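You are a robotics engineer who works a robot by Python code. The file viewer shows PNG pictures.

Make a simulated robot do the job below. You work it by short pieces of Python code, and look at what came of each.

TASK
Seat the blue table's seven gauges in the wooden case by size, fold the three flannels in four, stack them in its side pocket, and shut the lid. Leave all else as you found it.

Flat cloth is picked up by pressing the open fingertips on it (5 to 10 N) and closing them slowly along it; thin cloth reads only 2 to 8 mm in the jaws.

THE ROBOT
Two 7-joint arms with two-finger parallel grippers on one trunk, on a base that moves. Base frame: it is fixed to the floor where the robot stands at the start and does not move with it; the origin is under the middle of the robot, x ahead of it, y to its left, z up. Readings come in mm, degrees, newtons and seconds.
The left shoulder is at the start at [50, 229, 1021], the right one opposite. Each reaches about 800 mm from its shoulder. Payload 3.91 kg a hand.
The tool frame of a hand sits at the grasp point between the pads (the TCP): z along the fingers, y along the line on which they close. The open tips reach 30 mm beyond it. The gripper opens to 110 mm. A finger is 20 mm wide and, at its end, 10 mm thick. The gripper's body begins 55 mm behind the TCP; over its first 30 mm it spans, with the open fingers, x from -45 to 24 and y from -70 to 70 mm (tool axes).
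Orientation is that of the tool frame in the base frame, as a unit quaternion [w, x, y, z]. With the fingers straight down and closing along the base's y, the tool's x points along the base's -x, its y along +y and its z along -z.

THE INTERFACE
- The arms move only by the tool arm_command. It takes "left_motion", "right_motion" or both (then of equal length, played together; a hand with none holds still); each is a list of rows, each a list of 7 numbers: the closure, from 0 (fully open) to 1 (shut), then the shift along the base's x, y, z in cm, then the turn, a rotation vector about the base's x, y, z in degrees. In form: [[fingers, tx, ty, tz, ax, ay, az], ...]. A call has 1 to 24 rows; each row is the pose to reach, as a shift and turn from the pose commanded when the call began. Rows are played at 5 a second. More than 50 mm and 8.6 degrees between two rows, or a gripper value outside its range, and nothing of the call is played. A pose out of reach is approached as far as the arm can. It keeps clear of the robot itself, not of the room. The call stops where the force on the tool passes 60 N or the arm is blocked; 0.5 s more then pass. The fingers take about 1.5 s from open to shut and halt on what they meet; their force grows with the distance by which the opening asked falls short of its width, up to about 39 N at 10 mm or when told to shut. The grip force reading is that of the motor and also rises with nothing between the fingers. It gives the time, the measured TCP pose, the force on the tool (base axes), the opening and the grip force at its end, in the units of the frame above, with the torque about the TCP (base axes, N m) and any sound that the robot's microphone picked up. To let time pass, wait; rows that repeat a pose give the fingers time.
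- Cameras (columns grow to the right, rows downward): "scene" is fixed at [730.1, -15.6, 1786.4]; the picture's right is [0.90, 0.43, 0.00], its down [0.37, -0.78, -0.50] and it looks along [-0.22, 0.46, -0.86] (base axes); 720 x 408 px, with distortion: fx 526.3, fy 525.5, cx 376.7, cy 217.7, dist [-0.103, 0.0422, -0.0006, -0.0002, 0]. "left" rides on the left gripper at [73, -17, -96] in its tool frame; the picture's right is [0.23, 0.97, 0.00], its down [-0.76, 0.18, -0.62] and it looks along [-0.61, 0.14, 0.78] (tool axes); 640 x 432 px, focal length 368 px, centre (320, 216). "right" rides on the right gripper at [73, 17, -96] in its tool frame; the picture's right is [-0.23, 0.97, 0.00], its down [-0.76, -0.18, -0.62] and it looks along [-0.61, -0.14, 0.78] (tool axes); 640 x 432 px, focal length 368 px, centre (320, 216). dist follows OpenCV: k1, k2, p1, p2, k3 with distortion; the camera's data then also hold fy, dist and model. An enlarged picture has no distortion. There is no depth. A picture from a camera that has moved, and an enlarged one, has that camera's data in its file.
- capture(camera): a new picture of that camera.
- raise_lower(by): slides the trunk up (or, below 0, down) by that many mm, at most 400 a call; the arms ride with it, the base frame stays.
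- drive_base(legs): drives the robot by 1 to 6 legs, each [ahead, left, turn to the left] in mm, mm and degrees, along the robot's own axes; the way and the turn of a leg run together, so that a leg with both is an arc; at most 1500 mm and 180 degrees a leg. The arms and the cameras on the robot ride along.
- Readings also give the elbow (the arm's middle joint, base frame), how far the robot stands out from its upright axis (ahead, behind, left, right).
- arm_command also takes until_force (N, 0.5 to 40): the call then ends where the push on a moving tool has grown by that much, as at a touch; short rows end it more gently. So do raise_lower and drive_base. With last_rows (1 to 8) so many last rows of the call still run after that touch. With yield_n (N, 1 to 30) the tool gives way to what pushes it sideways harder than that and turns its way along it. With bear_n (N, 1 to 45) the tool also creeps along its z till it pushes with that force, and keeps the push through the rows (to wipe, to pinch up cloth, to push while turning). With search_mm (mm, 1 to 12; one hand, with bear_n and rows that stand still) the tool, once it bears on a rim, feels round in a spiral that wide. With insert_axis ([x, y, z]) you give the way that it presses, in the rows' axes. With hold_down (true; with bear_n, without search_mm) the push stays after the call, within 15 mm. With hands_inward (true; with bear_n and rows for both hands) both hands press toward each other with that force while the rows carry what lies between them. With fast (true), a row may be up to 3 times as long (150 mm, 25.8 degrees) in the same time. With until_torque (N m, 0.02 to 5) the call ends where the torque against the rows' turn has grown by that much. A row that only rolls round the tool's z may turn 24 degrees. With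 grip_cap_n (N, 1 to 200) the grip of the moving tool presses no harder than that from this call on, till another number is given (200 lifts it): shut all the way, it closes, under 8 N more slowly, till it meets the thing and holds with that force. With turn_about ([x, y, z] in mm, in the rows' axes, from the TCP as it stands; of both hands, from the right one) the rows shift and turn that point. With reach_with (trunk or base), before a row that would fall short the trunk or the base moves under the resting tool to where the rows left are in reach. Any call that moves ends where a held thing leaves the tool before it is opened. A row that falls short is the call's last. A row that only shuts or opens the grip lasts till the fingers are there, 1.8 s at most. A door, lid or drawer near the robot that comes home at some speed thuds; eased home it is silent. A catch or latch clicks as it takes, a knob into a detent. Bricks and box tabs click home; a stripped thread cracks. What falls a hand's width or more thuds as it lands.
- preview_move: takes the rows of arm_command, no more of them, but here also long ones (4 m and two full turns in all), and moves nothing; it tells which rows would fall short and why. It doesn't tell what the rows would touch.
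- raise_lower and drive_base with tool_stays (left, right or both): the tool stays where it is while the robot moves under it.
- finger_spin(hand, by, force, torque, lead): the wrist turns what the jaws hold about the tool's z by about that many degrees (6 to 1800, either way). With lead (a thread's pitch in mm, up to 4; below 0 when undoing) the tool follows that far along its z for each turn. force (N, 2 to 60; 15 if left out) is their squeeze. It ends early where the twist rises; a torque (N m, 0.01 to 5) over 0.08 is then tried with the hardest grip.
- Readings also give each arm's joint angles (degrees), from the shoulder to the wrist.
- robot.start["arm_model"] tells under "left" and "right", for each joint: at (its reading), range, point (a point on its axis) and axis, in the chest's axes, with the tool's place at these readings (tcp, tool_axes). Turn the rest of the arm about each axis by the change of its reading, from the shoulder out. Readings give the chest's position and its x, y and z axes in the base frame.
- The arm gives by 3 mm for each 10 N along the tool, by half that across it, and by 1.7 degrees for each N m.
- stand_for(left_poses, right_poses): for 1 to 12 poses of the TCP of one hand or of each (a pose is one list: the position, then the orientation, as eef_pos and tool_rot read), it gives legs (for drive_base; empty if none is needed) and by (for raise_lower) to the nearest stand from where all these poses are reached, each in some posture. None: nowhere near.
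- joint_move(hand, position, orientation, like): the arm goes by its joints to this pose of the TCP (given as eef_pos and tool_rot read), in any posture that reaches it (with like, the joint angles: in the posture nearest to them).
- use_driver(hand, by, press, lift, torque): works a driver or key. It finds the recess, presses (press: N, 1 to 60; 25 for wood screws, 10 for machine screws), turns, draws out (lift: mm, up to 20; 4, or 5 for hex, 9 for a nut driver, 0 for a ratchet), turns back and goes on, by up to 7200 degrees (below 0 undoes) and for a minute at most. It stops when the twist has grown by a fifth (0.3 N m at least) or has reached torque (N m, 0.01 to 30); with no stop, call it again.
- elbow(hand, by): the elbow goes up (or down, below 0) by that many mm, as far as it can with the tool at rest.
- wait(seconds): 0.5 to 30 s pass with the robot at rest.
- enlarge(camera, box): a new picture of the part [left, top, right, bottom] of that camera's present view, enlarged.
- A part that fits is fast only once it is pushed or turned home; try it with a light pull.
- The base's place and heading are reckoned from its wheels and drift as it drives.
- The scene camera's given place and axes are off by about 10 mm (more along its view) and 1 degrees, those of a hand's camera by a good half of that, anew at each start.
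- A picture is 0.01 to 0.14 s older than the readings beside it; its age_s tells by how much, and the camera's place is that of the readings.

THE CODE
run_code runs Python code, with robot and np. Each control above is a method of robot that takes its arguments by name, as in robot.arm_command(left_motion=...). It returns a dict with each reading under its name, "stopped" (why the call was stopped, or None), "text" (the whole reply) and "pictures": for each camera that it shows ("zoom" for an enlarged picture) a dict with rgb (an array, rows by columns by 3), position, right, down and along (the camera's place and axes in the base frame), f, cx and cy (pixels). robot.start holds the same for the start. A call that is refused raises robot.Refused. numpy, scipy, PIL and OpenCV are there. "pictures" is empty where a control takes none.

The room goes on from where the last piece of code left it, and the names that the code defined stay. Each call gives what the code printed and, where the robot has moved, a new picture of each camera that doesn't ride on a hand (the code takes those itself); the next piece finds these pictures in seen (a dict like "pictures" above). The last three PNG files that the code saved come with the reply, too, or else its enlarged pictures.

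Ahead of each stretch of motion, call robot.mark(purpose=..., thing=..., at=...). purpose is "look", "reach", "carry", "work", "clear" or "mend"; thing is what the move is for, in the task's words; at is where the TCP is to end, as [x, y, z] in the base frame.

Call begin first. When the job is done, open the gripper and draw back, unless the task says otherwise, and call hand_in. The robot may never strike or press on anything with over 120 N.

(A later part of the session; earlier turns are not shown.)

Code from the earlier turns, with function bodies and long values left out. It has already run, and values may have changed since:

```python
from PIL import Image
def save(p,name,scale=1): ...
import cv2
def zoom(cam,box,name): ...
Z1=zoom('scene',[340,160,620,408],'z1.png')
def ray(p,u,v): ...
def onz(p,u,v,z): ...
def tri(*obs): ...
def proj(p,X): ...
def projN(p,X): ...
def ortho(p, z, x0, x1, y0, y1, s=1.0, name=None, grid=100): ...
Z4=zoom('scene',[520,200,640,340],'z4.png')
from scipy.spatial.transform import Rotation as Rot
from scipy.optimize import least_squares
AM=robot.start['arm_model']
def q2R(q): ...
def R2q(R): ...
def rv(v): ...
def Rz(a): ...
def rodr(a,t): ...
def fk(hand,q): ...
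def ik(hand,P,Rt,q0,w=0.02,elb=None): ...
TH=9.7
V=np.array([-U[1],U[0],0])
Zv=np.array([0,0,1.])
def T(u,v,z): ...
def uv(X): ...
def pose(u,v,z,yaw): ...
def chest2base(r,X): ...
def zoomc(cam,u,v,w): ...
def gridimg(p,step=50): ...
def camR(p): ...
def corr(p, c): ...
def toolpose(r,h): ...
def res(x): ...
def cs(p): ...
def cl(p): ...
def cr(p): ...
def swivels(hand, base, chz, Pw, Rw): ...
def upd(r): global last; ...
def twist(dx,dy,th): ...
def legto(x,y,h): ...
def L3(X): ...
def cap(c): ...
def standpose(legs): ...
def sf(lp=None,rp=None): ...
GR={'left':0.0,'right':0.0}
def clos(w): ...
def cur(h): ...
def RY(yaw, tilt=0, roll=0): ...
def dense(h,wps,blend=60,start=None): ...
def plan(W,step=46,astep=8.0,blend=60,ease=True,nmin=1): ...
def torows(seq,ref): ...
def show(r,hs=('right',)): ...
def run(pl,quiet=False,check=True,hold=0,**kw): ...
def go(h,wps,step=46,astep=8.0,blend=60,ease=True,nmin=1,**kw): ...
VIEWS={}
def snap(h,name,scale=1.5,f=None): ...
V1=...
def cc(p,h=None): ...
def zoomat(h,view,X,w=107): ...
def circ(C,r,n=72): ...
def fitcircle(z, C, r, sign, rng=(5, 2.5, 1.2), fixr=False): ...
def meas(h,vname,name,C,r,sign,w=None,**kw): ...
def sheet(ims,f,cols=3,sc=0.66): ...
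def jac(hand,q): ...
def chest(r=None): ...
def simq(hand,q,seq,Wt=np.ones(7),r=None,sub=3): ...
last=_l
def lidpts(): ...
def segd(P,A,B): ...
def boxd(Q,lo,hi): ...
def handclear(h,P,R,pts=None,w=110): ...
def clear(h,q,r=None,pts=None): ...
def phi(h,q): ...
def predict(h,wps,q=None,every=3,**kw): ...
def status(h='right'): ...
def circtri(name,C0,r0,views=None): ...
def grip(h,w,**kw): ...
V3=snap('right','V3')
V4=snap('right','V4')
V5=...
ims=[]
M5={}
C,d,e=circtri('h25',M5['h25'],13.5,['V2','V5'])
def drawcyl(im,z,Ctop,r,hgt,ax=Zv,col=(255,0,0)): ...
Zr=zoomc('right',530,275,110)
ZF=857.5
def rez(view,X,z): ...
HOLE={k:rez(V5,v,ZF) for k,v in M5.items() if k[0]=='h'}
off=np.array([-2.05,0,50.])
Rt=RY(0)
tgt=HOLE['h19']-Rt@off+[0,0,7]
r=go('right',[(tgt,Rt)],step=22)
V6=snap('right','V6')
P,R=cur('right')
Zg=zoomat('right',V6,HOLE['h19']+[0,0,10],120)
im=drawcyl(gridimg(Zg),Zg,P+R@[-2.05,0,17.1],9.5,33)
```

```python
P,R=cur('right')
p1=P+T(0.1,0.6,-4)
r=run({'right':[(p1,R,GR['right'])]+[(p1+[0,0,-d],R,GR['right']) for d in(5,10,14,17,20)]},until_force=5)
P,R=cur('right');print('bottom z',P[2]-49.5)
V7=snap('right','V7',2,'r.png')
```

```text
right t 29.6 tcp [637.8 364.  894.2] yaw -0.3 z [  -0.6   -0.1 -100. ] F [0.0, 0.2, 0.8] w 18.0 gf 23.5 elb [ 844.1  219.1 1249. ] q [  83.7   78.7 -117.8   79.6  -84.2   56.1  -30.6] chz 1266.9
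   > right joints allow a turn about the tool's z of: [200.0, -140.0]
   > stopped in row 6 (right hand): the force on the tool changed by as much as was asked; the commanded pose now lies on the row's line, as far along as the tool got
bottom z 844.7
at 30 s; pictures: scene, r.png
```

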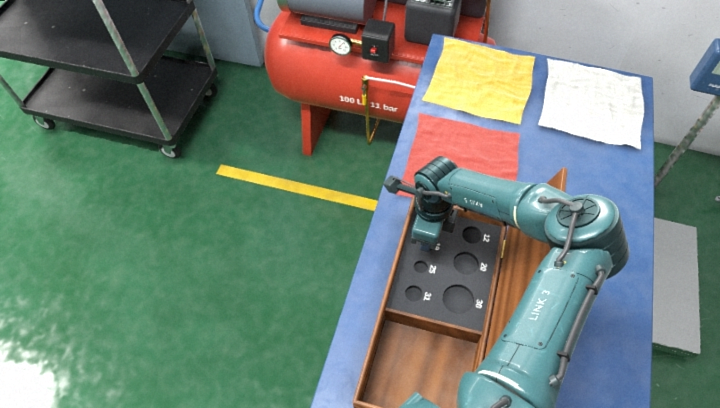

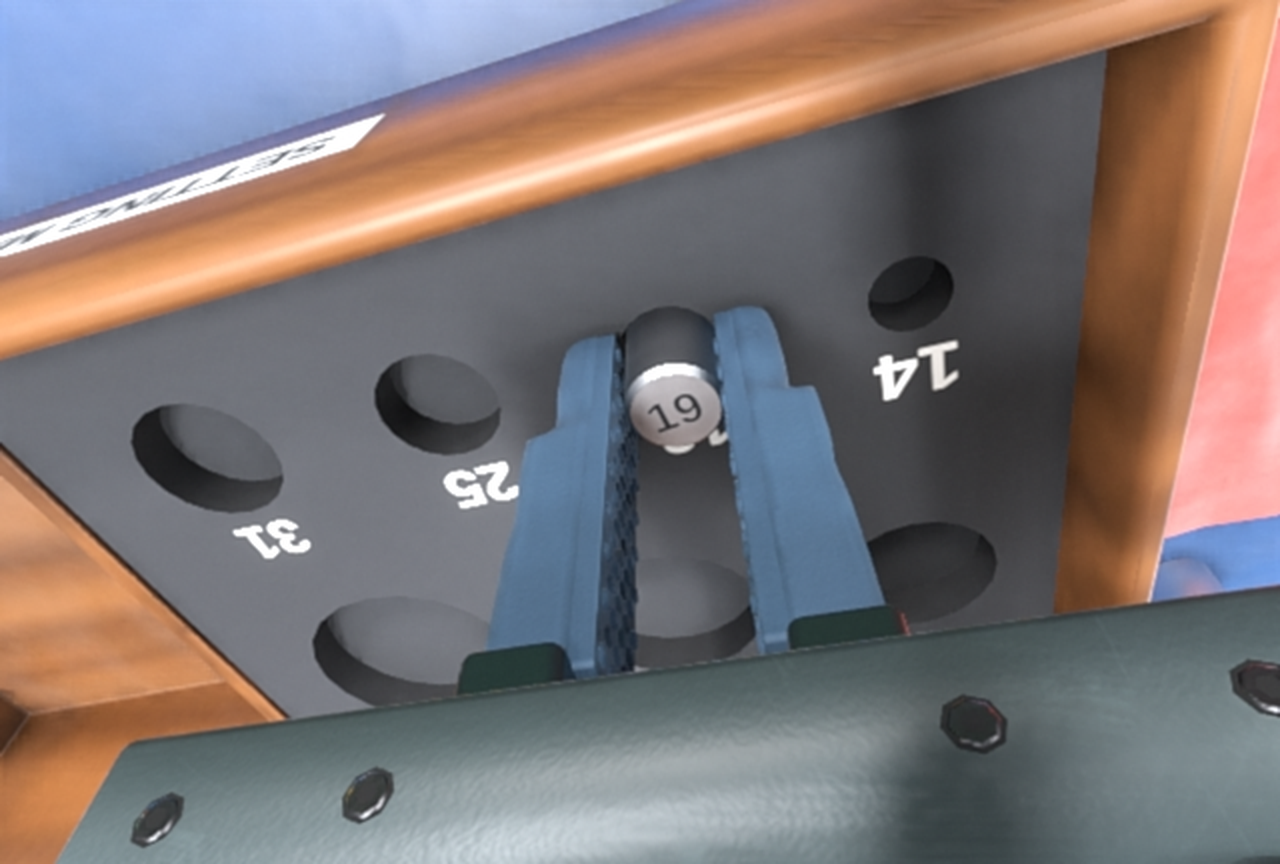

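```python
corrs=[(Z1,(159,253),T(555.1,187.9,831.2)),(Z1,(276.5,104),HOLE['h14']),(Z1,(268,136.5),HOLE['h19']),(Z1,(259,173),HOLE['h25']),(Z1,(247,216),HOLE['h31']),(Z1,(341,122),HOLE['h12']),(Z1,(319,225),HOLE['h30']),
 (Z1,(150,398),onz(cc(V1),284/2,381/2,882)),(Z1,(399,96),onz(cc(V5),1022/2,585/2,882)),(Z1,(246,62),onz(cc(V7),1262/2,0,882))]
corrs=corrs[:-1]
def movecam(p,a):
    q=dict(p);Rr=Rz(a[2]);q['position']=Rr@(np.array(p['position'])-[650,400,0])+[650+a[0],400+a[1],a[3]]
    for k in('right','down','along'): q[k]=Rr@np.array(p[k])
    return q
def f(a): return np.concatenate([proj(movecam(cs(p),a),X)-px for p,px,X in corrs])
s=least_squares(f,np.zeros(4));SA=s.x;print(SA,s.fun)
def f(a): return np.concatenate([proj(movecam(cs(p),list(a)+[0]),X)-px for p,px,X in corrs])
s=least_squares(f,np.zeros(3));SA=list(s.x)+[0];print(SA,s.fun)
def sc(p): return movecam(cs(p),SA)
print('case BL',uv(onz(sc(Z1),399,96,882)),'FL',uv(onz(sc(Z1),246,62,882)),'FR',uv(onz(sc(Z1),150,398,882)))
o,d=ray(sc(Z1),492,13)
for vv in(450,455,460): t=(vv-o@V)/(d@V);print('lid top',uv(o+t*d))
G14=onz(sc(Z4),337,237,831.2);R12=onz(sc(Z4),329,348,820);R30=onz(sc(Z4),293,112,820);print(uv(G14),uv(R12),uv(R30))
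def lidpts(hinge,top,yaw=1.6,length=430,th=10,tabl=26):
    # hinge/top: left end points (u,z) in table frame at the left end v
    Rr=Rz(TH+yaw);u_,v_=Rr[:,0],Rr[:,1];A=T(*hinge);B=T(*top);d=B-A;d-=v_*(d@v_);n=np.cross(v_,d);n/=np.linalg.norm(n);P=[]
    for s in np.linspace(0,1,21):
        for w in np.linspace(0,length,44):
            for t in(0,th): P.append(A+s*d-w*v_+t*n)
    for s in(tabl/2,tabl):
        for w in np.linspace(-27,27,7)+length/2:
            for t in(0,th): P.append(A+d*(1+s/np.linalg.norm(d))-w*v_+t*n)
    return np.array(P)
LP=lidpts((783,456,882),(836,457,1076))
print(uv(LP[-1]))
P,R=cur('right')
predict('right',[(P+[0,0,60],RY(0),50),(T(680,370,1175),RY(-15),90),(T(940,380,1175),RY(-70),100)],blend=[0,110]);
```

```text
[-21.9   5.5   1.3  16.9] [ 1.2  0.7 -0.6  0.4 -0.5  0.2 -1.1  0.3 -0.4  0.3 -0.2 -0.3 -0.7  0.5  0.1 -1.   2.2 -1.1]
[np.float64(-23.825254212012354), np.float64(12.323506132036108), np.float64(1.2772226239326439), 0] [-0.6  1.5 -0.4 -1.4 -0.5 -1.1 -1.2 -0.4 -0.6  0.3  1.1 -1.9  0.3  0.7 -2.1  3.   4.5 -3.2]
case BL [781.8 451.1 882. ] FL [589.  444.3 882. ] FR [602.5  23.7 882. ]
lid top [ 836.6  450.  1078.1]
lid top [ 837.8  455.  1072. ]
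lid top [ 839.   460.  1065.9]
[938.5 378.6 831.2] [945.4 302.4 820. ] [900.  474.1 820. ]
[ 859.2  216.  1098.4]
0 [637.8 364.  907.2] err 0 phi 65 elb [ 850.3  217.4 1252.1] clr [106.   93.   82.6 119.2] [  85.   80. -117.   81.  -85.   58.  -30.]
3 [646.4 365.3 999.5] err 0 phi 79 elb [ 888.5  203.1 1263.2] clr [122.2 109.2 105.4 134.4] [  96.   88. -110.   89.  -89.   76.  -27.]
6 [ 685.2  369.3 1129.9] err 0 phi 99 elb [ 917.8  187.7 1263.3] clr [132.2 119.2 135.8 127.7] [108.  94. -97.  91. -91. 101. -21.]
9 [ 773.   373.6 1174.3] err 0 phi 111 elb [ 952.7  162.8 1247.7] clr [136.3 126.  142.6  70. ] [113. 103. -89.  89. -96. 113. -11.]
12 [ 885.4  377.9 1175. ] err 6 phi 117 elb [ 988.2  127.7 1234.1] clr [131.4 149.  160.6  68.8] [ 111.  112.  -81.   83. -103.  115.   -5.]
14 [ 940.  380. 1175.] err 4 phi 118 elb [1000.   114.4 1237.8] clr [134.4 161.1 176.7  74.7] [ 107.  115.  -76.   77. -105.  115.   -3.]
at 30 s; pictures: none, as the robot has not moved
```

```python
SA=[-21.9,5.5,1.3,16.9]
G14=onz(sc(Z4),337,237,831.2);R12=onz(sc(Z4),329,348,820);R30=onz(sc(Z4),293,112,820);print(uv(G14),uv(R12),uv(R30))
print('case BL',uv(onz(sc(Z1),399,96,882)),'FL',uv(onz(sc(Z1),246,62,882)),'FR',uv(onz(sc(Z1),150,398,882)))
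o,d=ray(sc(Z1),492,13);t=(454-o@V)/(d@V);print('lid top',uv(o+t*d))
LP=lidpts((785,454,882),tuple(uv(o+t*d)))
P,R=cur('right')
robot.mark(purpose='clear',thing='gauge 19',at=L3(P+[0,0,45]))
r=go('right',[(P,R,36),(P+[0,0,45],R,40)],blend=0,ease=False,nmin=4,step=25,quiet=True)
robot.mark(purpose='reach',thing='gauge 14',at=L3(G14+[0,0,15]))
r=go('right',[(T(665,370,1160),RY(-15),80),(T(950,385,1160),RY(-70),100)],blend=100)
status();V8=snap('right','V8',2,'r.png')
```

```text
[943.6 380.6 831.2] [950.5 303.  820. ] [904.2 477.7 820. ]
case BL [784.1 454.9 882. ] FL [587.7 447.9 882. ] FR [601.5  19.4 882. ]
lid top [ 839.9  454.  1081.6]
right t 34.4 tcp [ 950.   385.  1159.5] yaw -70.0 z [  -0.1   -0.7 -100. ] F [0.2, 0.1, 0.1] w 99.1 gf 0.1 elb [1012.8   97.8 1293.9] q [ 80.9 118.9 -72.2  74.4 -88.2 101.1  -3.8] chz 1266.9
   > right joints allow a turn about the tool's z of: [170.0, -160.0]
phi 95 clr [154.2 206.1 207.9  58.5]
at 34 s; pictures: scene, r.png
```

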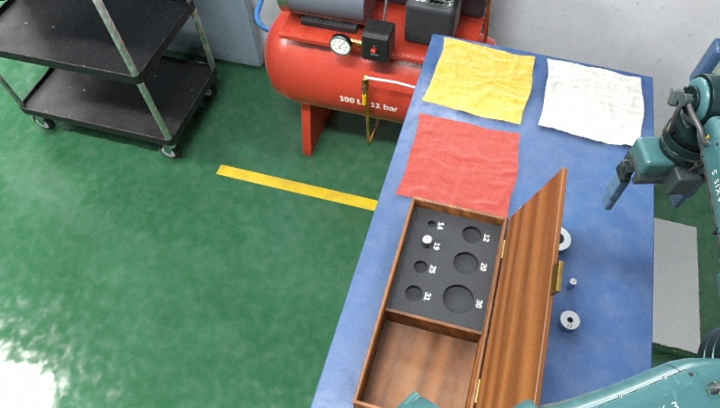

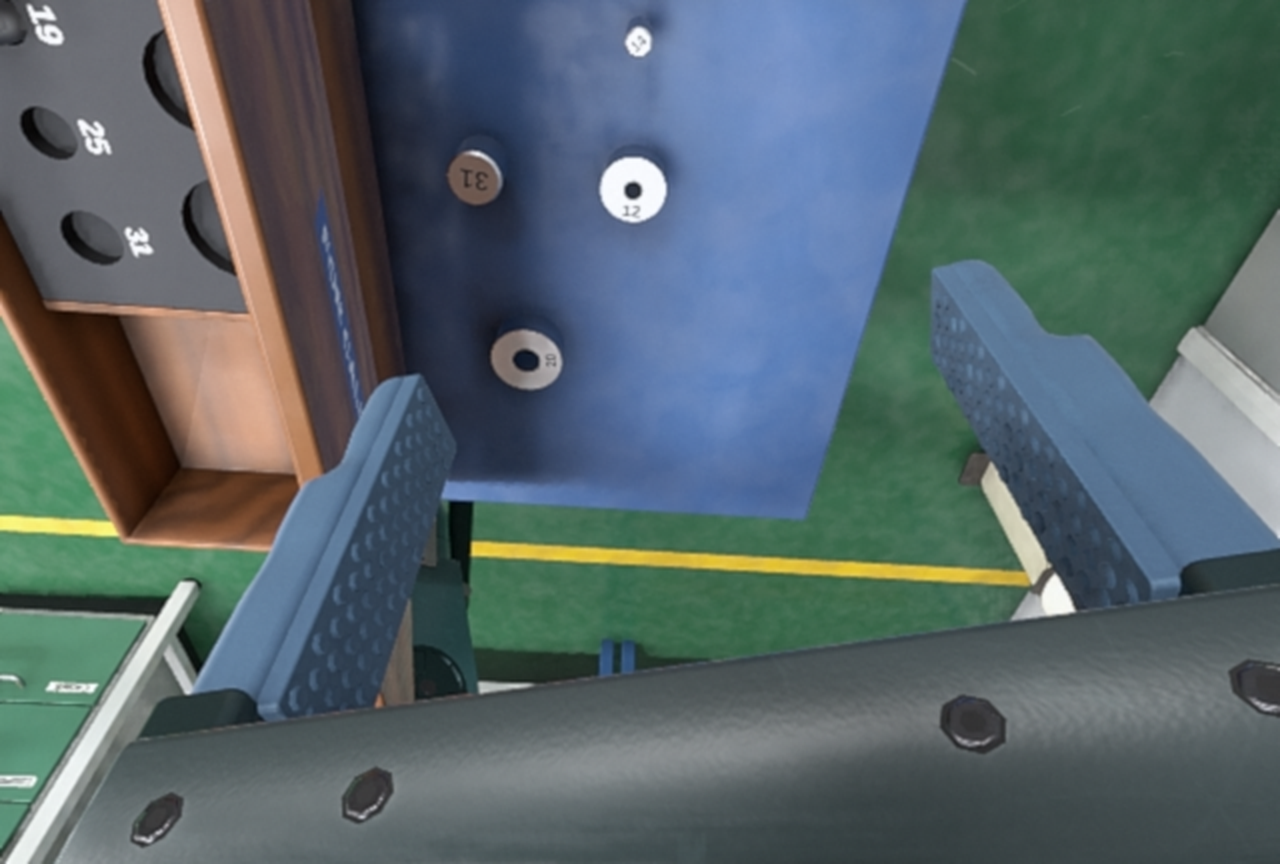

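```python
ims=[];M8={}
for nm,px,z,rad,sg in(('g14',(638,41),831,6,-1),('g31',(475,178),831,14.5,0),('r12',(633,189),820,18,-1),('r20',(526,360),820,23,-1),('h25',(49,132),ZF,13.5,1),('h31',(92,237),ZF,16.5,1)):
    C,rr_,im=meas('right','V8',nm,onz(cc(V8),px[0]/2,px[1]/2,z),rad,sg);ims.append(im);M8[nm]=C
sheet(ims,'a.png')
for px in((161,0),(196,0),(300,483),(322,472)): print(px,uv(onz(cc(V8),px[0]/2,px[1]/2,1081)))
print('table BR',uv(onz(cc(V8),807/2,518/2,799)),'case back bottom',uv(onz(cc(V8),352/2,0,799)),uv(onz(cc(V8),405/2,372/2,799)))
Zl=zoomc('right',160,150,300);save(Zl,'b.png',1.5)
```

```text
V8 g14 [941.2 383.1 831. ] d=11.76 n 76
V8 g31 [854.8 303.4 831. ] d=30.45 n 72
V8 r12 [946.3 302.1 820. ] d=38.43 n 90
V8 r20 [884.2 173.9 820. ] d=48.48 n 90
V8 h25 [639.9 313.3 857.5] d=27.15 n 90
V8 h31 [641.6 255.2 857.5] d=33.10 n 90
(161, 0) [ 840.9  429.3 1081. ]
(196, 0) [ 848.   430.1 1081. ]
(300, 483) [ 844.6  295.8 1081. ]
(322, 472) [ 852.3  301.3 1081. ]
table BR [1125.9   22.7  799. ] case back bottom [786.3 381.3 799. ] [792.  139.7 799. ]
at 34 s; pictures: a.png, b.png
```

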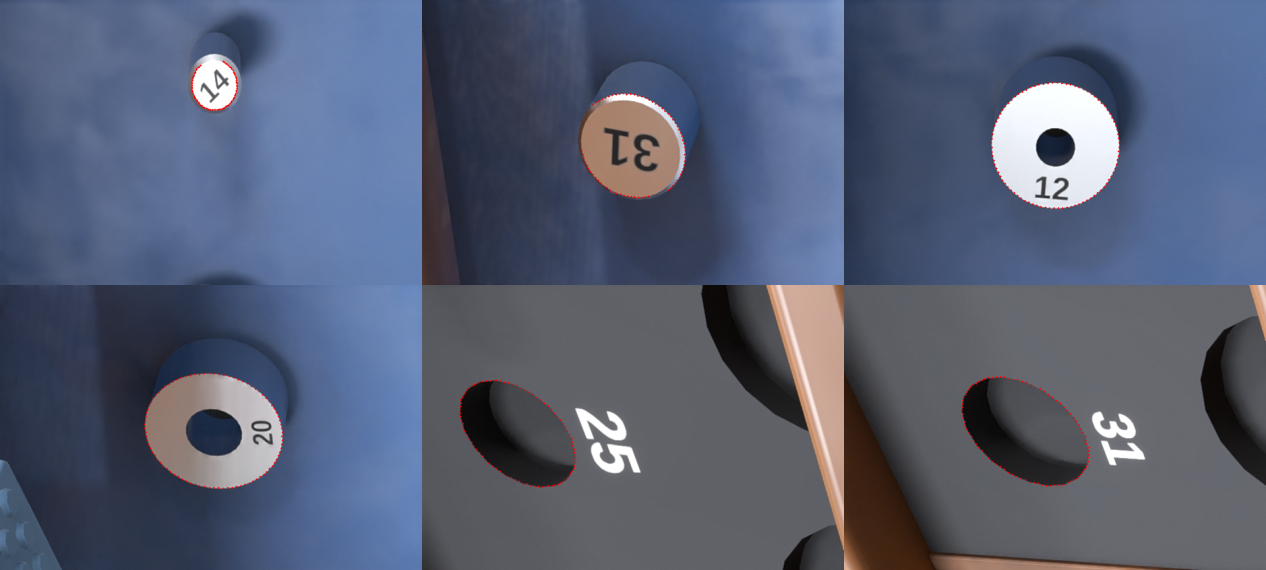

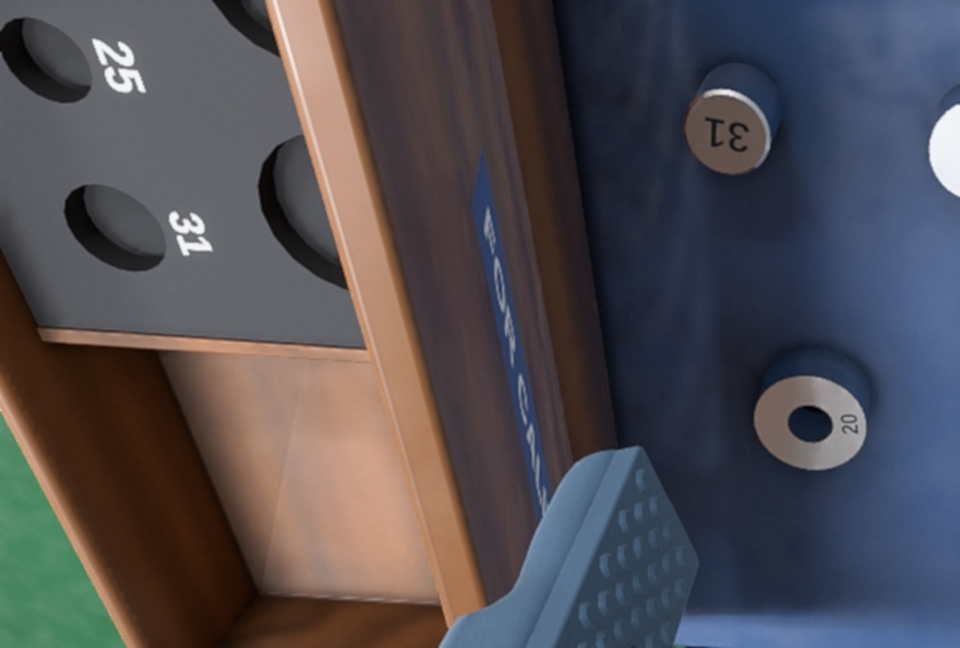

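```python
ZT=799
LP=lidpts((784,454,882),(840,454,1082),th=8)
g=M8['g14'].copy();g[2]=848
wp=[(g+T(6,0,100),RY(-70),45),(g,RY(-70),36)]
qs=predict('right',wp,every=2)
if min(clear('right',q).min() for q in qs)>25:
    r=go('right',wp,step=42);status()
    V9=snap('right','V9',1.5,'r.png')
```

```text
0 [ 949.6  384.8 1135. ] err 0 phi 93 elb [1015.    94.8 1289.2] clr [152.2 203.8 197.9  38.9] [ 82. 119. -77.  76. -88.  97.  -4.]
2 [ 948.5  384.  1046. ] err 0 phi 83 elb [1016.3   94.2 1273. ] clr [145.8 191.9 143.   28.4] [ 87. 120. -95.  77. -87.  83.  -3.]
4 [946.9 383.3 956.9] err 0 phi 72 elb [1005.3  109.2 1255.5] clr [136.7 171.7  80.1  24. ] [  92.  116. -114.   73.  -84.   68.   -4.]
6 [942.4 383.1 868. ] err 0 phi 56 elb [ 974.9  141.3 1233.5] clr [123.6 128.3  56.8  43.8] [ 103.  107. -142.   64.  -74.   53.   -8.]
7 [941.2 383.1 848. ] err 36 phi 56 elb [ 963.9  151.  1229.6] clr [120.4 115.3  47.   29.4] [ 108.  105. -147.   61.  -69.   50.  -10.]
at 34 s; pictures: none, as the robot has not moved
```

```python
def simq(hand,q,seq,r=None,sub=3,k=0.6,n=6):
    o,Rc=chest(r);q=np.array(q,float);out=[];rg=np.array(AM[hand]['range']);mid=rg.mean(1);half=(rg[:,1]-rg[:,0])/2
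    for P,R,g in seq:
        Pt=Rc.T@(P-o);Rt=Rc.T@R
        for j in range(sub+2):
            p,Rq,_=fk(hand,q);e=np.concatenate([Pt-p,np.degrees(Rot.from_matrix(Rt@Rq.T).as_rotvec())])/max(sub-j,1)
            J=jac(hand,q);Jp=np.linalg.pinv(J);s=(q-mid)/half
            dq=Jp@e+(np.eye(7)-Jp@J)@(-k*8*np.sign(s)*np.abs(s)**n)*(j<sub)
            q=np.clip(q+dq,rg[:,0],rg[:,1])
        out.append(q.copy())
    return out
wp=[(T(968,384,1060),RY(-70),50),(g+T(12,0,90),RY(-70),40),(g,RY(-70),36)]
qs=predict('right',wp,every=2,blend=30)
if min(clear('right',q).min() for q in qs)>25:
    r=go('right',wp,step=42,blend=30);status()
    V9=snap('right','V9',1.5,'r.png')
```

```text
0 [ 953.   384.9 1142.9] err 0 phi 92 elb [1014.8   94.3 1295.3] clr [154.6 208.6 204.4  46.7] [ 80. 120. -75.  75. -87.  97.  -4.]
2 [ 963.8  384.2 1082.4] err 0 phi 83 elb [1018.4   89.5 1289.9] clr [152.9 206.4 174.3  43.6] [ 81. 121. -87.  75. -84.  86.  -6.]
4 [ 961.1  383.6 1003.2] err 0 phi 73 elb [1012.6   99.5 1276.7] clr [146.8 192.5 120.9  36.8] [  84.  118. -103.   74.  -82.   73.   -6.]
6 [949.9 383.1 913.2] err 0 phi 60 elb [ 989.6  128.4 1257.6] clr [136.3 159.   64.9  38.6] [  89.  111. -124.   69.  -75.   58.   -7.]
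8 [941.2 383.1 848. ] err 21 phi 43 elb [ 948.7  165.7 1246.1] clr [127.9 115.   47.3  35.3] [  96.  100. -147.   61.  -57.   44.  -14.]
right t 37.3 tcp [941.9 382.9 847.9] yaw -70.0 z [  -0.4    0.1 -100. ] F [-0.2, 0.4, 0.3] w 36.7 gf 0.1 elb [ 939.6  173.1 1254.1] q [  84.1   97.3 -144.3   60.5  -48.2   41.3  -17. ] chz 1267.1
   > right joints allow a turn about the tool's z of: [190.0, -150.0]
phi 33 clr [128.1 115.3  51.1  49.2]
at 37 s; pictures: scene, r.png
```

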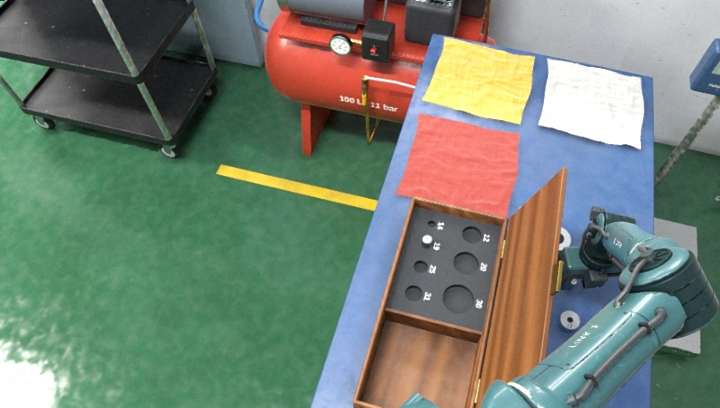

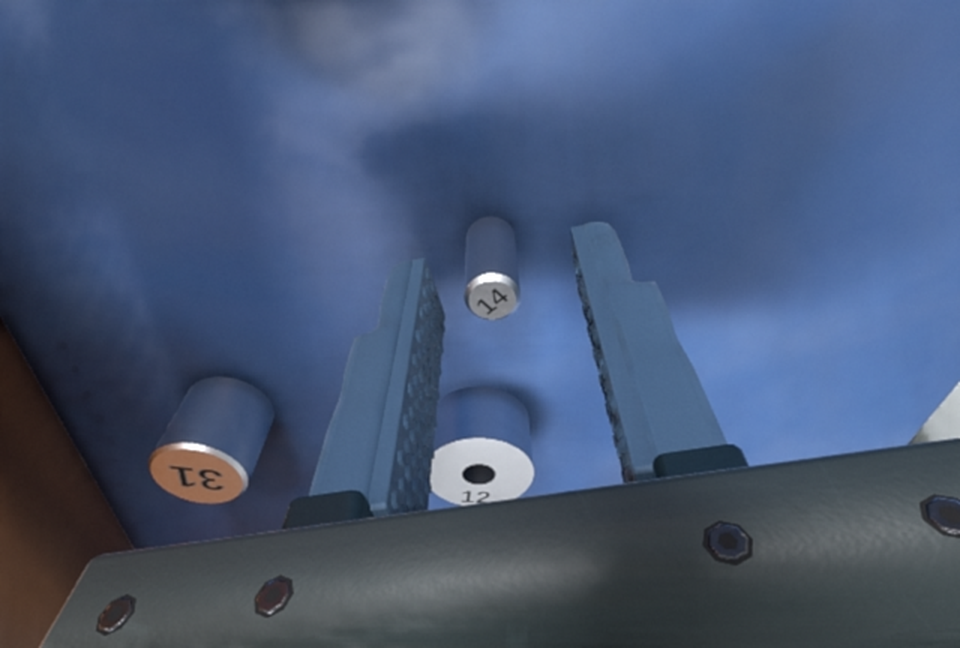

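```python
ims=[];M9={}
for nm,px,z,rad,sg in(('g14',(492,300),831,5.9,0),('g31',(199,477),831,14.4,0),('r12',(479,474),825,19,-1)):
    C,rr_,im=meas('right','V9',nm,onz(cc(V9),px[0]/1.5,px[1]/1.5,z),rad,sg,rng=(2.5,1.0,.6) if nm[0]=='g' else (4,2,1));ims.append(im);M9[nm]=C
sheet(ims,'a.png')
P,R=cur('right');print('in tool',R.T@(M9['g14']-P))
for n,r0 in(('g31',14.4),('r12',19)):
    C,d,e=circtri(n,M9[n],r0,['V8','V9']);print(n,uv(C),d,e)
```

```text
V9 g14 [938.5 384.6 831. ] d=13.56 n 77
V9 g31 [851.6 302.1 831. ] d=28.82 n 87
V9 r12 [943.3 306.5 825. ] d=37.36 n 62
in tool [ 2.7 -2.5 16.9]
g31 [854.  304.7 833. ] 29.427466235344433 0.9530969779789852
r12 [945.2 302.8 822.1] 38.100417895828876 0.9026886160290778
at 37 s; pictures: a.png
```

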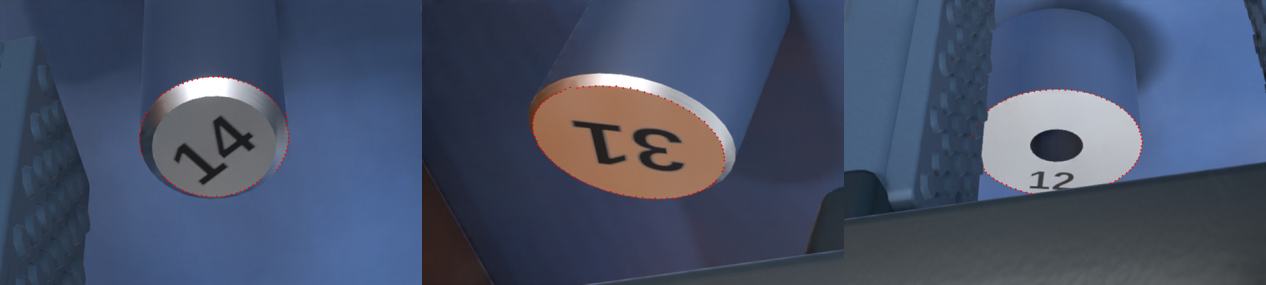

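```python
P,R=cur('right')
p=P+R@[1.5,-2.7,0]
r=run({'right':[(p,R,clos(26)),(p,R,clos(6))]})
P,R=cur('right')
wp=[(P+T(12,0,90),RY(-70)),(T(968,388,1060),RY(-70)),(T(965,395,1170),RY(-62)),(T(680,412,1170),RY(-8)),(HOLE['h14']+[0,0,85],RY(0))]
qs=predict('right',wp,every=2,blend=[30,30,70,90])
```

```text
right t 37.9 tcp [938.4 383.1 847.9] yaw -70.0 z [  -0.4    0.1 -100. ] F [-0.5, 0.3, 0.3] w 12.8 gf 28.8 elb [ 939.6  173.1 1254.1] q [  83.9   97.2 -143.7   61.   -49.    41.3  -16.2] chz 1267.1
   > right joints allow a turn about the tool's z of: [190.0, -150.0]
0 [941.6 383.1 872.1] err 0 phi 41 elb [ 956.3  160.7 1264.1] clr [138.6 134.8  55.   42. ] [  78.  102. -131.   64.  -57.   46.  -12.]
2 [953.6 384.  960.2] err 0 phi 56 elb [ 992.   124.1 1296.1] clr [153.1 190.5  87.5  29.7] [  70.  113. -107.   72.  -70.   60.   -7.]
4 [ 965.8  387.6 1048.2] err 0 phi 66 elb [1005.7  101.5 1321.3] clr [163.3 225.3 158.4  45.9] [ 66. 119. -91.  74. -72.  73.  -8.]
6 [ 962.6  393.1 1136.4] err 0 phi 74 elb [1004.2   95.8 1342.6] clr [170.  242.8 218.4  51.8] [ 61. 121. -74.  72. -73.  86. -14.]
8 [ 906.   398.5 1169.6] err 0 phi 78 elb [ 990.8  110.3 1349.5] clr [171.3 237.6 225.6  57.8] [ 56. 119. -63.  75. -74.  91. -19.]
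10 [ 824.9  403.4 1170. ] err 0 phi 82 elb [ 967.2  139.4 1340. ] clr [167.9 210.5 208.9  58. ] [ 51. 112. -52.  79. -77.  93. -22.]
12 [ 744.9  408.1 1168.1] err 0 phi 92 elb [ 930.2  176.7 1308.8] clr [158.  160.5 176.8  84.6] [ 45. 100. -37.  79. -84.  99. -27.]
14 [ 684.7  411.4 1133.4] err 0 phi 101 elb [ 891.7  201.7 1263.6] clr [116.6 103.6 123.6 139.3] [ 43.  88. -31.  78. -94. 102. -34.]
16 [ 657.9  412.2 1049.6] err 0 phi 94 elb [ 877.3  206.8 1239.5] clr [ 89.8  76.8  94.5 137.2] [ 38.  83. -36.  77. -95.  90. -36.]
18 [641.8 412.3 962.2] err 0 phi 92 elb [ 856.9  208.9 1204.2] clr [ 52.3  39.3  55.5 130.2] [ 34.  76. -41.  72. -99.  81. -39.]
19 [638.2 412.3 942.5] err 0 phi 91 elb [ 850.5  208.8 1194.6] clr [ 42.8  29.8  46.9 128.7] [  34.   74.  -42.   70. -100.   79.  -40.]
at 38 s; pictures: scene
```

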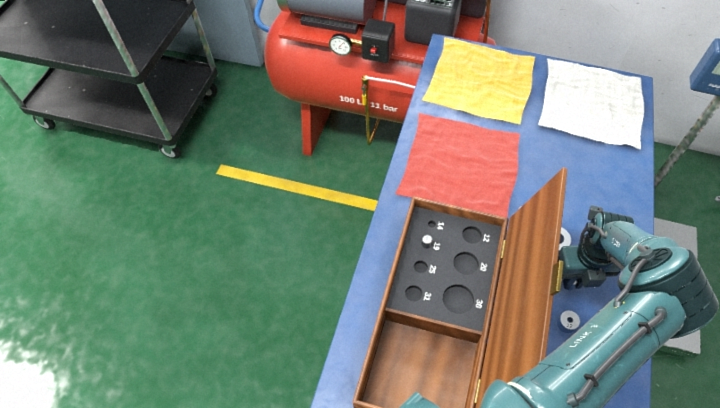

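```python
HIST=[]
def go(h,wps,step=46,astep=8.0,blend=60,ease=True,nmin=1,**kw):
    pl=plan({h:wps},step,astep,blend,ease,nmin);s0=dict(last);r=run(pl,**kw)
    if r: HIST.append((h,s0,pl[h],dict(last)))
    return r
robot.mark(purpose='carry',thing='gauge 14',at=L3(HOLE['h14']+[0,0,37]))
wp=[(P+T(16,0,90),RY(-70)),(T(970,388,1060),RY(-70)),(T(965,395,1170),RY(-62)),(T(680,412,1170),RY(-8)),(HOLE['h14']+[0,0,140],RY(0))]
r=go('right',wp,blend=[30,30,70,90]);status()
V10=snap('right','V10',1.5,'r.png')
```

```text
right t 42.2 tcp [638.6 412.5 997.1] yaw 0.3 z [   0.4    0.4 -100. ] F [-0.2, 0.2, -0.1] w 12.8 gf 23.8 elb [ 859.   212.2 1226.2] q [ 45.6  79.4 -51.4  73.7 -95.9  82.9 -38.5] chz 1267.6
   > right joints allow a turn about the tool's z of: [210.0, -130.0]
phi 90 clr [ 74.   61.   78.  143.4]
at 42 s; pictures: scene, r.png
```

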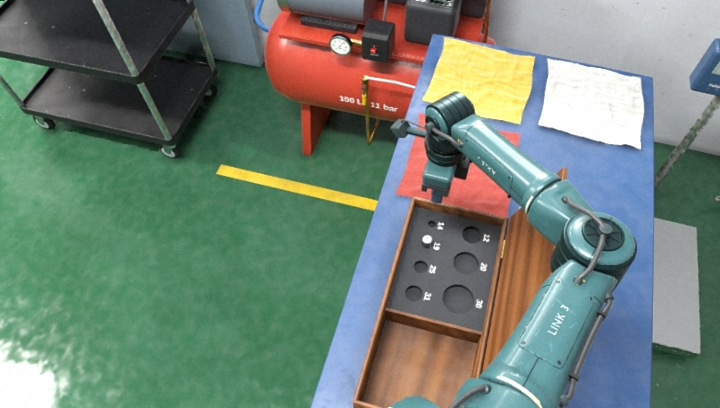

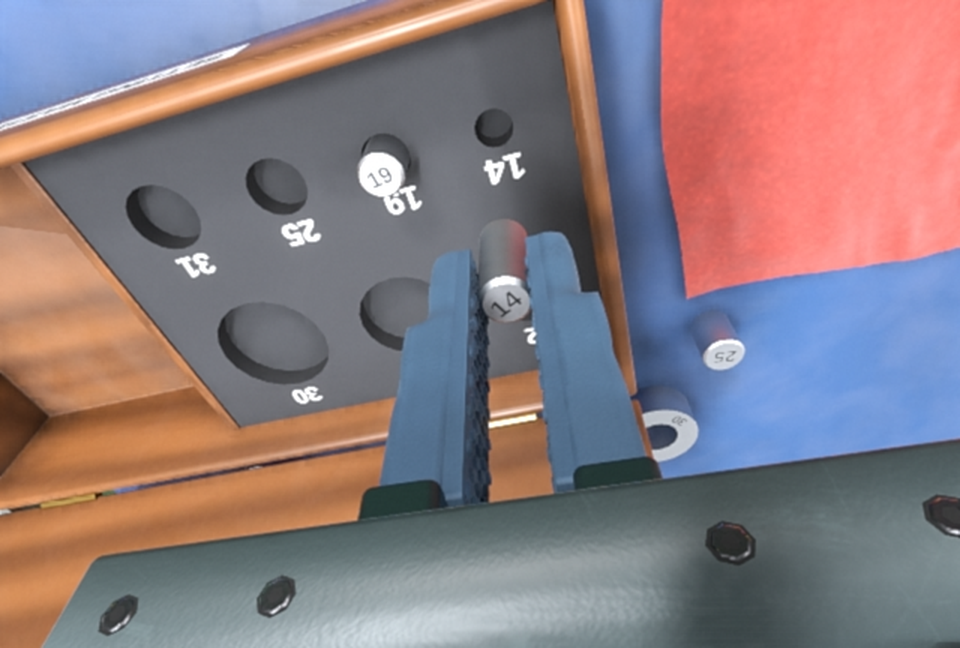

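```python
r=upd(robot.elbow(hand='right',by=70));show(r);status()
V10=snap('right','V10')
def holefit(h,vn,name,D):
    C,r_,im=meas(h,vn,name,HOLE[name],D/2*0.994,1,rng=(5,2.5,1.0))
    o=np.array(cc(VIEWS[vn])['position']);k=D*0.994/(2*r_);Cs=o+(C-o)*k
    print('   by size',uv(Cs));return C,Cs,im
def heldfit(h,vn,name,D,Cg,sign=0,rng=(2.0,1.0,.5)):
    C,r_,im=meas(h,vn,name,Cg,D/2,sign,rng=rng)
    v=VIEWS[vn];o=np.array(cc(v)['position']);k=D*0.997/(2*r_);Cs=o+(C-o)*k
    print('   in tool',v['R'].T@(C-v['P']),'by size',v['R'].T@(Cs-v['P']));return C,Cs,im
P,R=cur('right')
a=holefit('right','V10','h14',16.5);b=holefit('right','V10','h25',27.5);c=holefit('right','V10','h30',60.5)
d=heldfit('right','V10','g14h',14,P+R@[0.3,0,18.5])
sheet([a[2],b[2],c[2],d[2]],'a.png',2,1)
```

```text
right t 44.6 tcp [637.  413.1 998. ] yaw 0.1 z [   0.1    0.6 -100. ] F [-0.2, 0.4, -0.1] w 12.8 gf 23.7 elb [ 841.   219.6 1296. ] q [ 121.1   76.7 -145.7   73.8  -75.7   67.8  -39.5] chz 1267.1
phi 65 clr [143.  130.9 134.3 144.8]
V10 h14 [638.  411.3 857.5] d=16.29 n 90
   by size [638.6 411.2 855.9]
V10 h25 [641.  311.  857.5] d=27.22 n 90
   by size [641.3 310.5 856.6]
V10 h30 [726.6 266.5 857.5] d=59.96 n 88
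   by size [727.  266.  856.8]
V10 g14h [637.4 412.8 979.5] d=13.60 n 73
   in tool [-0.4 -0.4 18.5] by size [-2.5 -0.7 21.4]
at 45 s; pictures: scene, a.png
```

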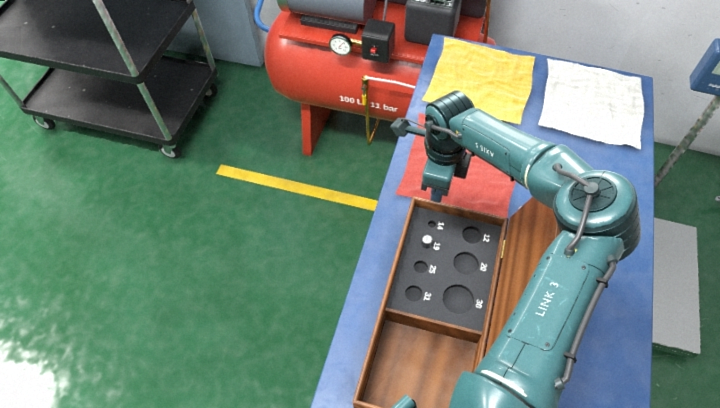

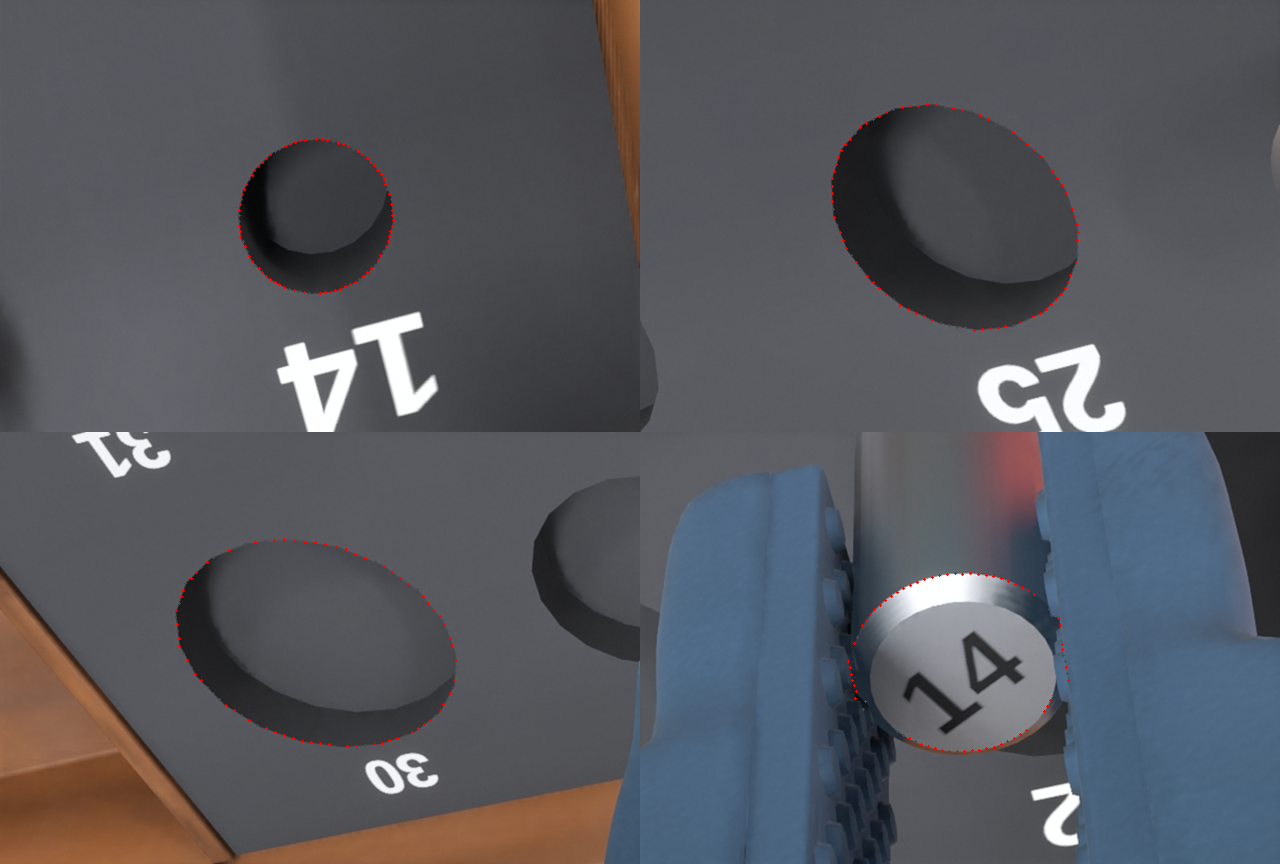

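```python
P,R=cur('right')
d=heldfit('right','V10','g14h',11.6,onz(cc(V10),*proj(cc(V10),P+R@[-0.6,-0.4,17.6]),P[2]-17.6),rng=(0.8,0.5,0.4))
Zg=zoomat('right',V10,P+R@[0,0,32],120)
im=gridimg(Zg)
def drawcyl(im,z,Ctop,r,hgt,ax=Zv,col=(255,0,0),ch=1.2):
    e1=np.cross(ax,[0,1,0]);e1/=np.linalg.norm(e1);e2=np.cross(ax,e1)
    for dz,rr_ in((0,r-ch),(ch,r),(hgt-ch,r)):
        for a in np.linspace(0,2*np.pi,48,endpoint=False):
            u,v=proj(cc(z),Ctop-ax*dz+rr_*(np.cos(a)*e1+np.sin(a)*e2));cv2.circle(im,(int(round(u-.5)),int(round(v-.5))),1,col,-1)
    return im
drawcyl(im,Zg,d[1],7,32.5)
sheet([d[2],im],'a.png',2,1)
```

```text
V10 g14h [637.9 412.9 980.4] d=11.63 n 89
   in tool [-0.9 -0.2 17.6] by size [-0.4 -0.2 17. ]
at 45 s; pictures: a.png
```

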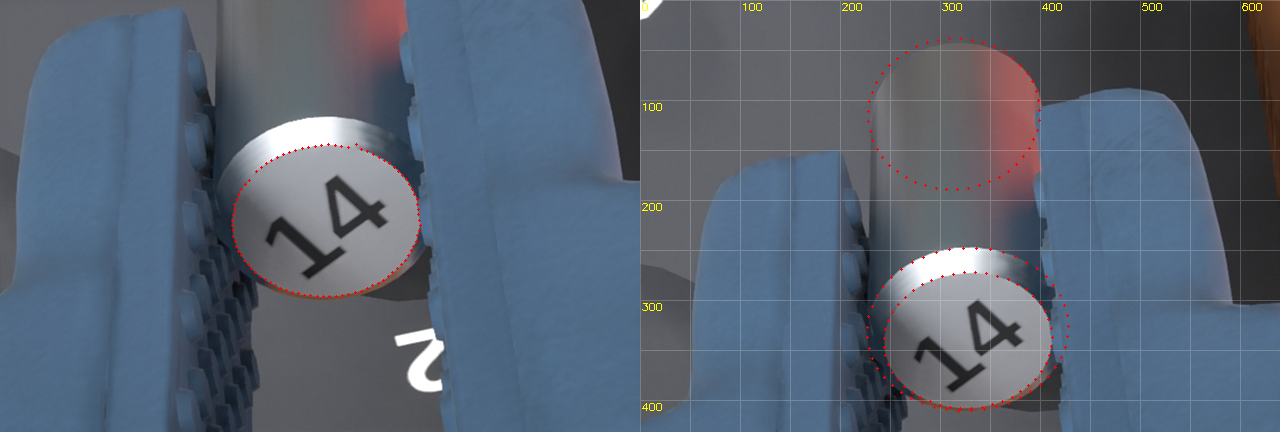

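```python
def seat(h,H,off,Rt,step=30,above=7,depth=12.5,uf=5,look=None):
    # off: centre of the gauge's bottom in tool frame
    r=go(h,[(H-Rt@off+[0,0,above],Rt)],step=step,quiet=True)
    if r is None or r['stopped']: return r
    P,R=cur(h);e=H-(P+R@off);print('residual',uv(e));status(h)
    if look: return r
    return insert(h,H,off,depth,uf)
def insert(h,H,off,depth=12.5,uf=5):
    P,R=cur(h);e=H-(P+R@off)
    p1=P+[e[0]*.7,e[1]*.7,e[2]+3]
    r=run({h:[(p1,R,GR[h])]+[(p1+[0,0,-d],R,GR[h]) for d in(5,10,depth+1.5,depth+4.5,depth+7.5)]},until_force=uf)
    P,R=cur(h);print('bottom below foam %.1f'%(H[2]-(P+R@off)[2]),'lateral',uv(P+R@off-H)[:2]);return r
H=T(638.3,411.1,857);off=np.array([-0.6,-0.2,49.2])
qs=predict('right',[(H+[0,0,36],RY(0))],every=9)
r=seat('right',H,off,RY(0))
V11=snap('right','V11',1.5,'r.png')
```

```text
0 [637.2 412.7 978.8] err 0 phi 65 elb [ 837.9  220.8 1285.2] clr [133.5 120.9 123.8 139.5] [ 113.   77. -139.   73.  -77.   66.  -39.]
3 [638.3 411.1 893. ] err 0 phi 56 elb [ 807.7  227.3 1250. ] clr [105.1  92.1  95.4 115.4] [  87.   72. -126.   65.  -72.   55.  -43.]
residual [-1.   0.3 -6.5]
phi 59 clr [109.2  96.2  98.3 120.2]
right t 47.6 tcp [637.3 411.5 895.7] yaw 0.1 z [  -0.2    0.2 -100. ] F [-0.7, 0.1, 0.6] w 12.8 gf 23.6 elb [ 812.8  226.4 1245.8] q [  85.2   72.6 -122.    65.   -74.1   56.5  -42.2] chz 1266.2
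   > right joints allow a turn about the tool's z of: [210.0, -130.0]
   > stopped in row 6 (right hand): the force on the tool changed by as much as was asked; the commanded pose now lies on the row's line, as far along as the tool got
bottom below foam 10.5 lateral [-0.4  0.3]
at 48 s; pictures: scene, r.png
```

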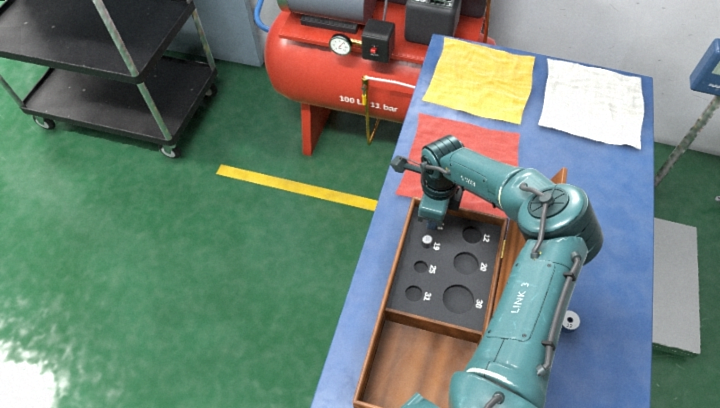

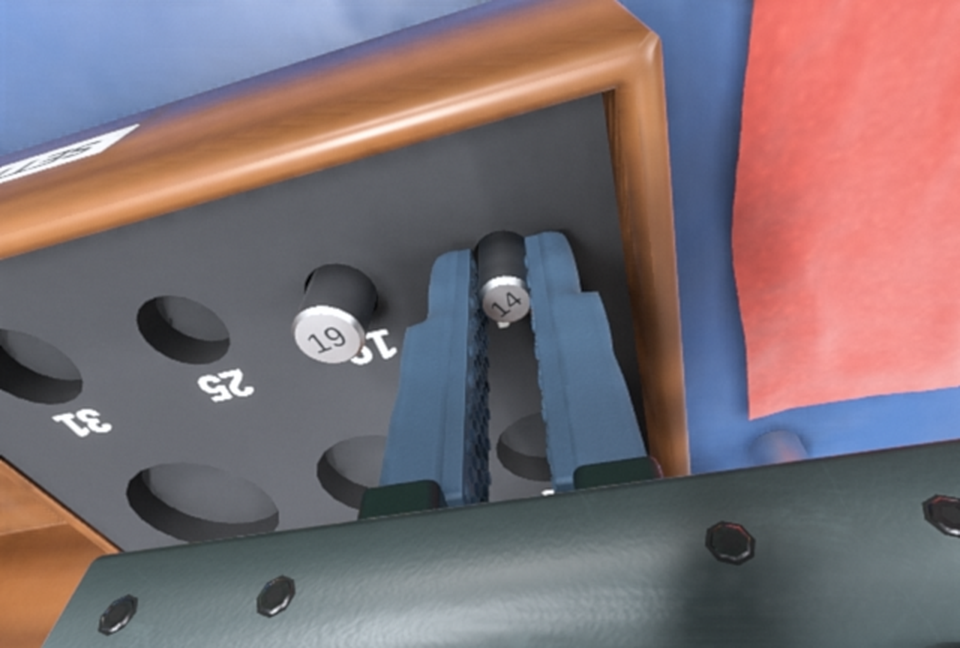

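```python
P,R=cur('right');p=cc(V11)
def ontool(view,u,v,axis,val):
    o,d=ray(cc(view),u,v);o=view['R'].T@(o-view['P']);d=view['R'].T@d;return o+d*(val-o[axis])/d[axis]
print('rail end',ontool(V11,65,371,2,-55),ontool(V11,65,371,0,24),'step',ontool(V11,581/1.5,293/1.5,0,10),ontool(V11,600/1.5,293/1.5,0,10),'carriage',ontool(V11,657/1.5,462/1.5,0,12))
print('foam corner FL',uv(onz(p,603/1.5,95/1.5,ZF)),'wall top inner',uv(onz(p,616/1.5,90/1.5,882)),uv(onz(p,660/1.5,440/1.5,882)))
p=cc(V5);print('foam BL',uv(onz(p,972/2,521/2,ZF)),'foam BR',uv(onz(p,386/2,624/2,ZF)),'foam FL side',uv(onz(p,975/2,20/2,ZF)))
def handclear(h,P,R,pts=None,w=70):
    Q=((LP if pts is None else pts)-P)@R;s=1 if h=='right' else -1
    return min(boxd(Q,[-45,-25,-100],[24,25,-55]),boxd(Q,[-26,-66,-115],[26,66,-55]),boxd(Q,[-10,-w/2-18,-55],[10,w/2+18,30]),boxd(Q,[30,17*s-22,-135],[100,17*s+22,-85]),segd(Q,np.array([0,0,-115.]),np.array([0,0,-190.]))-45)
R12=T(945.3,303.5,843)
wp=[(P+[0,0,45],R,26),(T(665,400,1150),RY(-15),50),(T(968,345,1150),RY(-55),62),(T(968,315,1040),RY(-55)),(R12+T(12,0,80),RY(-55)),(R12,RY(-55))]
qs=predict('right',wp,every=2,blend=[0,90,60,30,30])
```

```text
rail end [ 24.3 -52.1 -55. ] [ 24.  -52.4 -54.8] step [10.  17.2  1.2] [10.  20.9 -0.1] carriage [ 12.   21.9 -43.9]
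foam corner FL [601.  442.4 857.5] wall top inner [592.7 441.4 882. ] [694.6 445.  882. ]
foam BL [777.8 448.7 857.5] foam BR [783.4 214.  857.5] foam FL side [610.4 443.5 857.5]
0 [637.3 411.5 914.1] err 0 phi 62 elb [ 822.7  224.9 1250.5] clr [101.7  88.7  93.  121.9] [  86.   75. -119.   67.  -77.   60.  -41.]
2 [644.3 408.6 993.5] err 0 phi 76 elb [ 860.1  214.9 1264. ] clr [112.1  99.1 106.3 135.1] [  95.   82. -111.   75.  -85.   74.  -34.]
4 [ 657.2  403.5 1081.1] err 0 phi 90 elb [ 883.6  205.7 1269.7] clr [120.5 107.6 124.9 145.4] [ 103.   87. -102.   80.  -89.   90.  -27.]
6 [ 712.9  391.5 1144. ] err 0 phi 102 elb [ 920.6  186.3 1262.7] clr [125.8 112.8 131.4 104.6] [108.  95. -94.  85. -93. 104. -20.]
8 [ 799.5  375.6 1150. ] err 0 phi 107 elb [ 970.9  147.2 1246.1] clr [129.6 132.8 139.8  38.3] [107. 107. -87.  89. -95. 109. -16.]
10 [ 886.8  359.7 1150. ] err 0 phi 108 elb [1009.8  102.7 1244.3] clr [131.7 166.1 165.5  38. ] [101. 118. -81.  89. -96. 109. -16.]
12 [ 962.5  338.7 1123.4] err 0 phi 102 elb [1038.6   54.9 1250.4] clr [140.5 189.8 187.3  63.3] [ 96. 128. -82.  88. -94. 102. -16.]
14 [ 967.3  316.  1038.4] err 0 phi 92 elb [1049.5   27.2 1240.3] clr [140.5 190.6 132.1  48.2] [ 97. 134. -97.  93. -95.  88. -15.]
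16 [959.8 306.2 950.6] err 0 phi 83 elb [1046.3   31.2 1225.6] clr [133.3 178.9  74.7  41.1] [ 100.  133. -113.   92.  -97.   74.  -14.]
18 [948.3 303.5 862.7] err 0 phi 75 elb [1031.1   55.7 1201.4] clr [116.4 152.8  62.1  53.4] [ 107.  128. -132.   85.  -99.   61.  -12.]
19 [945.3 303.5 843. ] err 0 phi 73 elb [1025.6   62.8 1194.2] clr [110.9 144.3  64.5  56. ] [ 110.  127. -137.   82.  -99.   58.  -12.]
at 48 s; pictures: none, as the robot has not moved
```

```python
def release(h,thing,w,lift=42,dirn=None,step=25):
    P,R=cur(h);d=np.array([0,0,lift]) if dirn is None else dirn
    robot.mark(purpose='clear',thing=thing,at=L3(P+d));g=clos(w)
    return run({h:[(P,R,g),(P,R,g),(P+d*.35,R,g),(P+d,R,g)]},quiet=True)
r=release('right','gauge 14',23)
robot.mark(purpose='reach',thing='ring gauge 12',at=L3(R12))
wp=[(T(665,400,1155),RY(-15),45),(T(968,345,1155),RY(-55),62),(T(968,315,1040),RY(-55)),(R12+T(12,0,80),RY(-55)),(R12,RY(-55))]
r=go('right',wp,blend=[90,60,30,30]);status()
V12=snap('right','V12',1.5,'r.png')
P,R=cur('right')
d=heldfit('right','V12','r12',38,onz(cc(V12),*proj(cc(V12),P+R@[0,0,20]),823),sign=0,rng=(5,2,1))
Image.fromarray(d[2]).save('a.png')
```

```text
right t 53.5 tcp [944.9 303.2 843.1] yaw -55.1 z [   0.2   -0.1 -100. ] F [0.3, 0.3, 0.2] w 61.9 gf 0.1 elb [1025.6   64.3 1195. ] q [ 109.7  126.4 -137.5   82.3  -98.8   57.9  -11.9] chz 1267.7
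   > right joints allow a turn about the tool's z of: [190.0, -160.0]
phi 73 clr [112.  144.7  63.8  55.3]
V12 r12 [946.4 304.5 823. ] d=38.25 n 90
   in tool [ 0.2  2.  20.1] by size [ 1.   2.1 19. ]
at 53 s; pictures: scene, r.png, a.png
```

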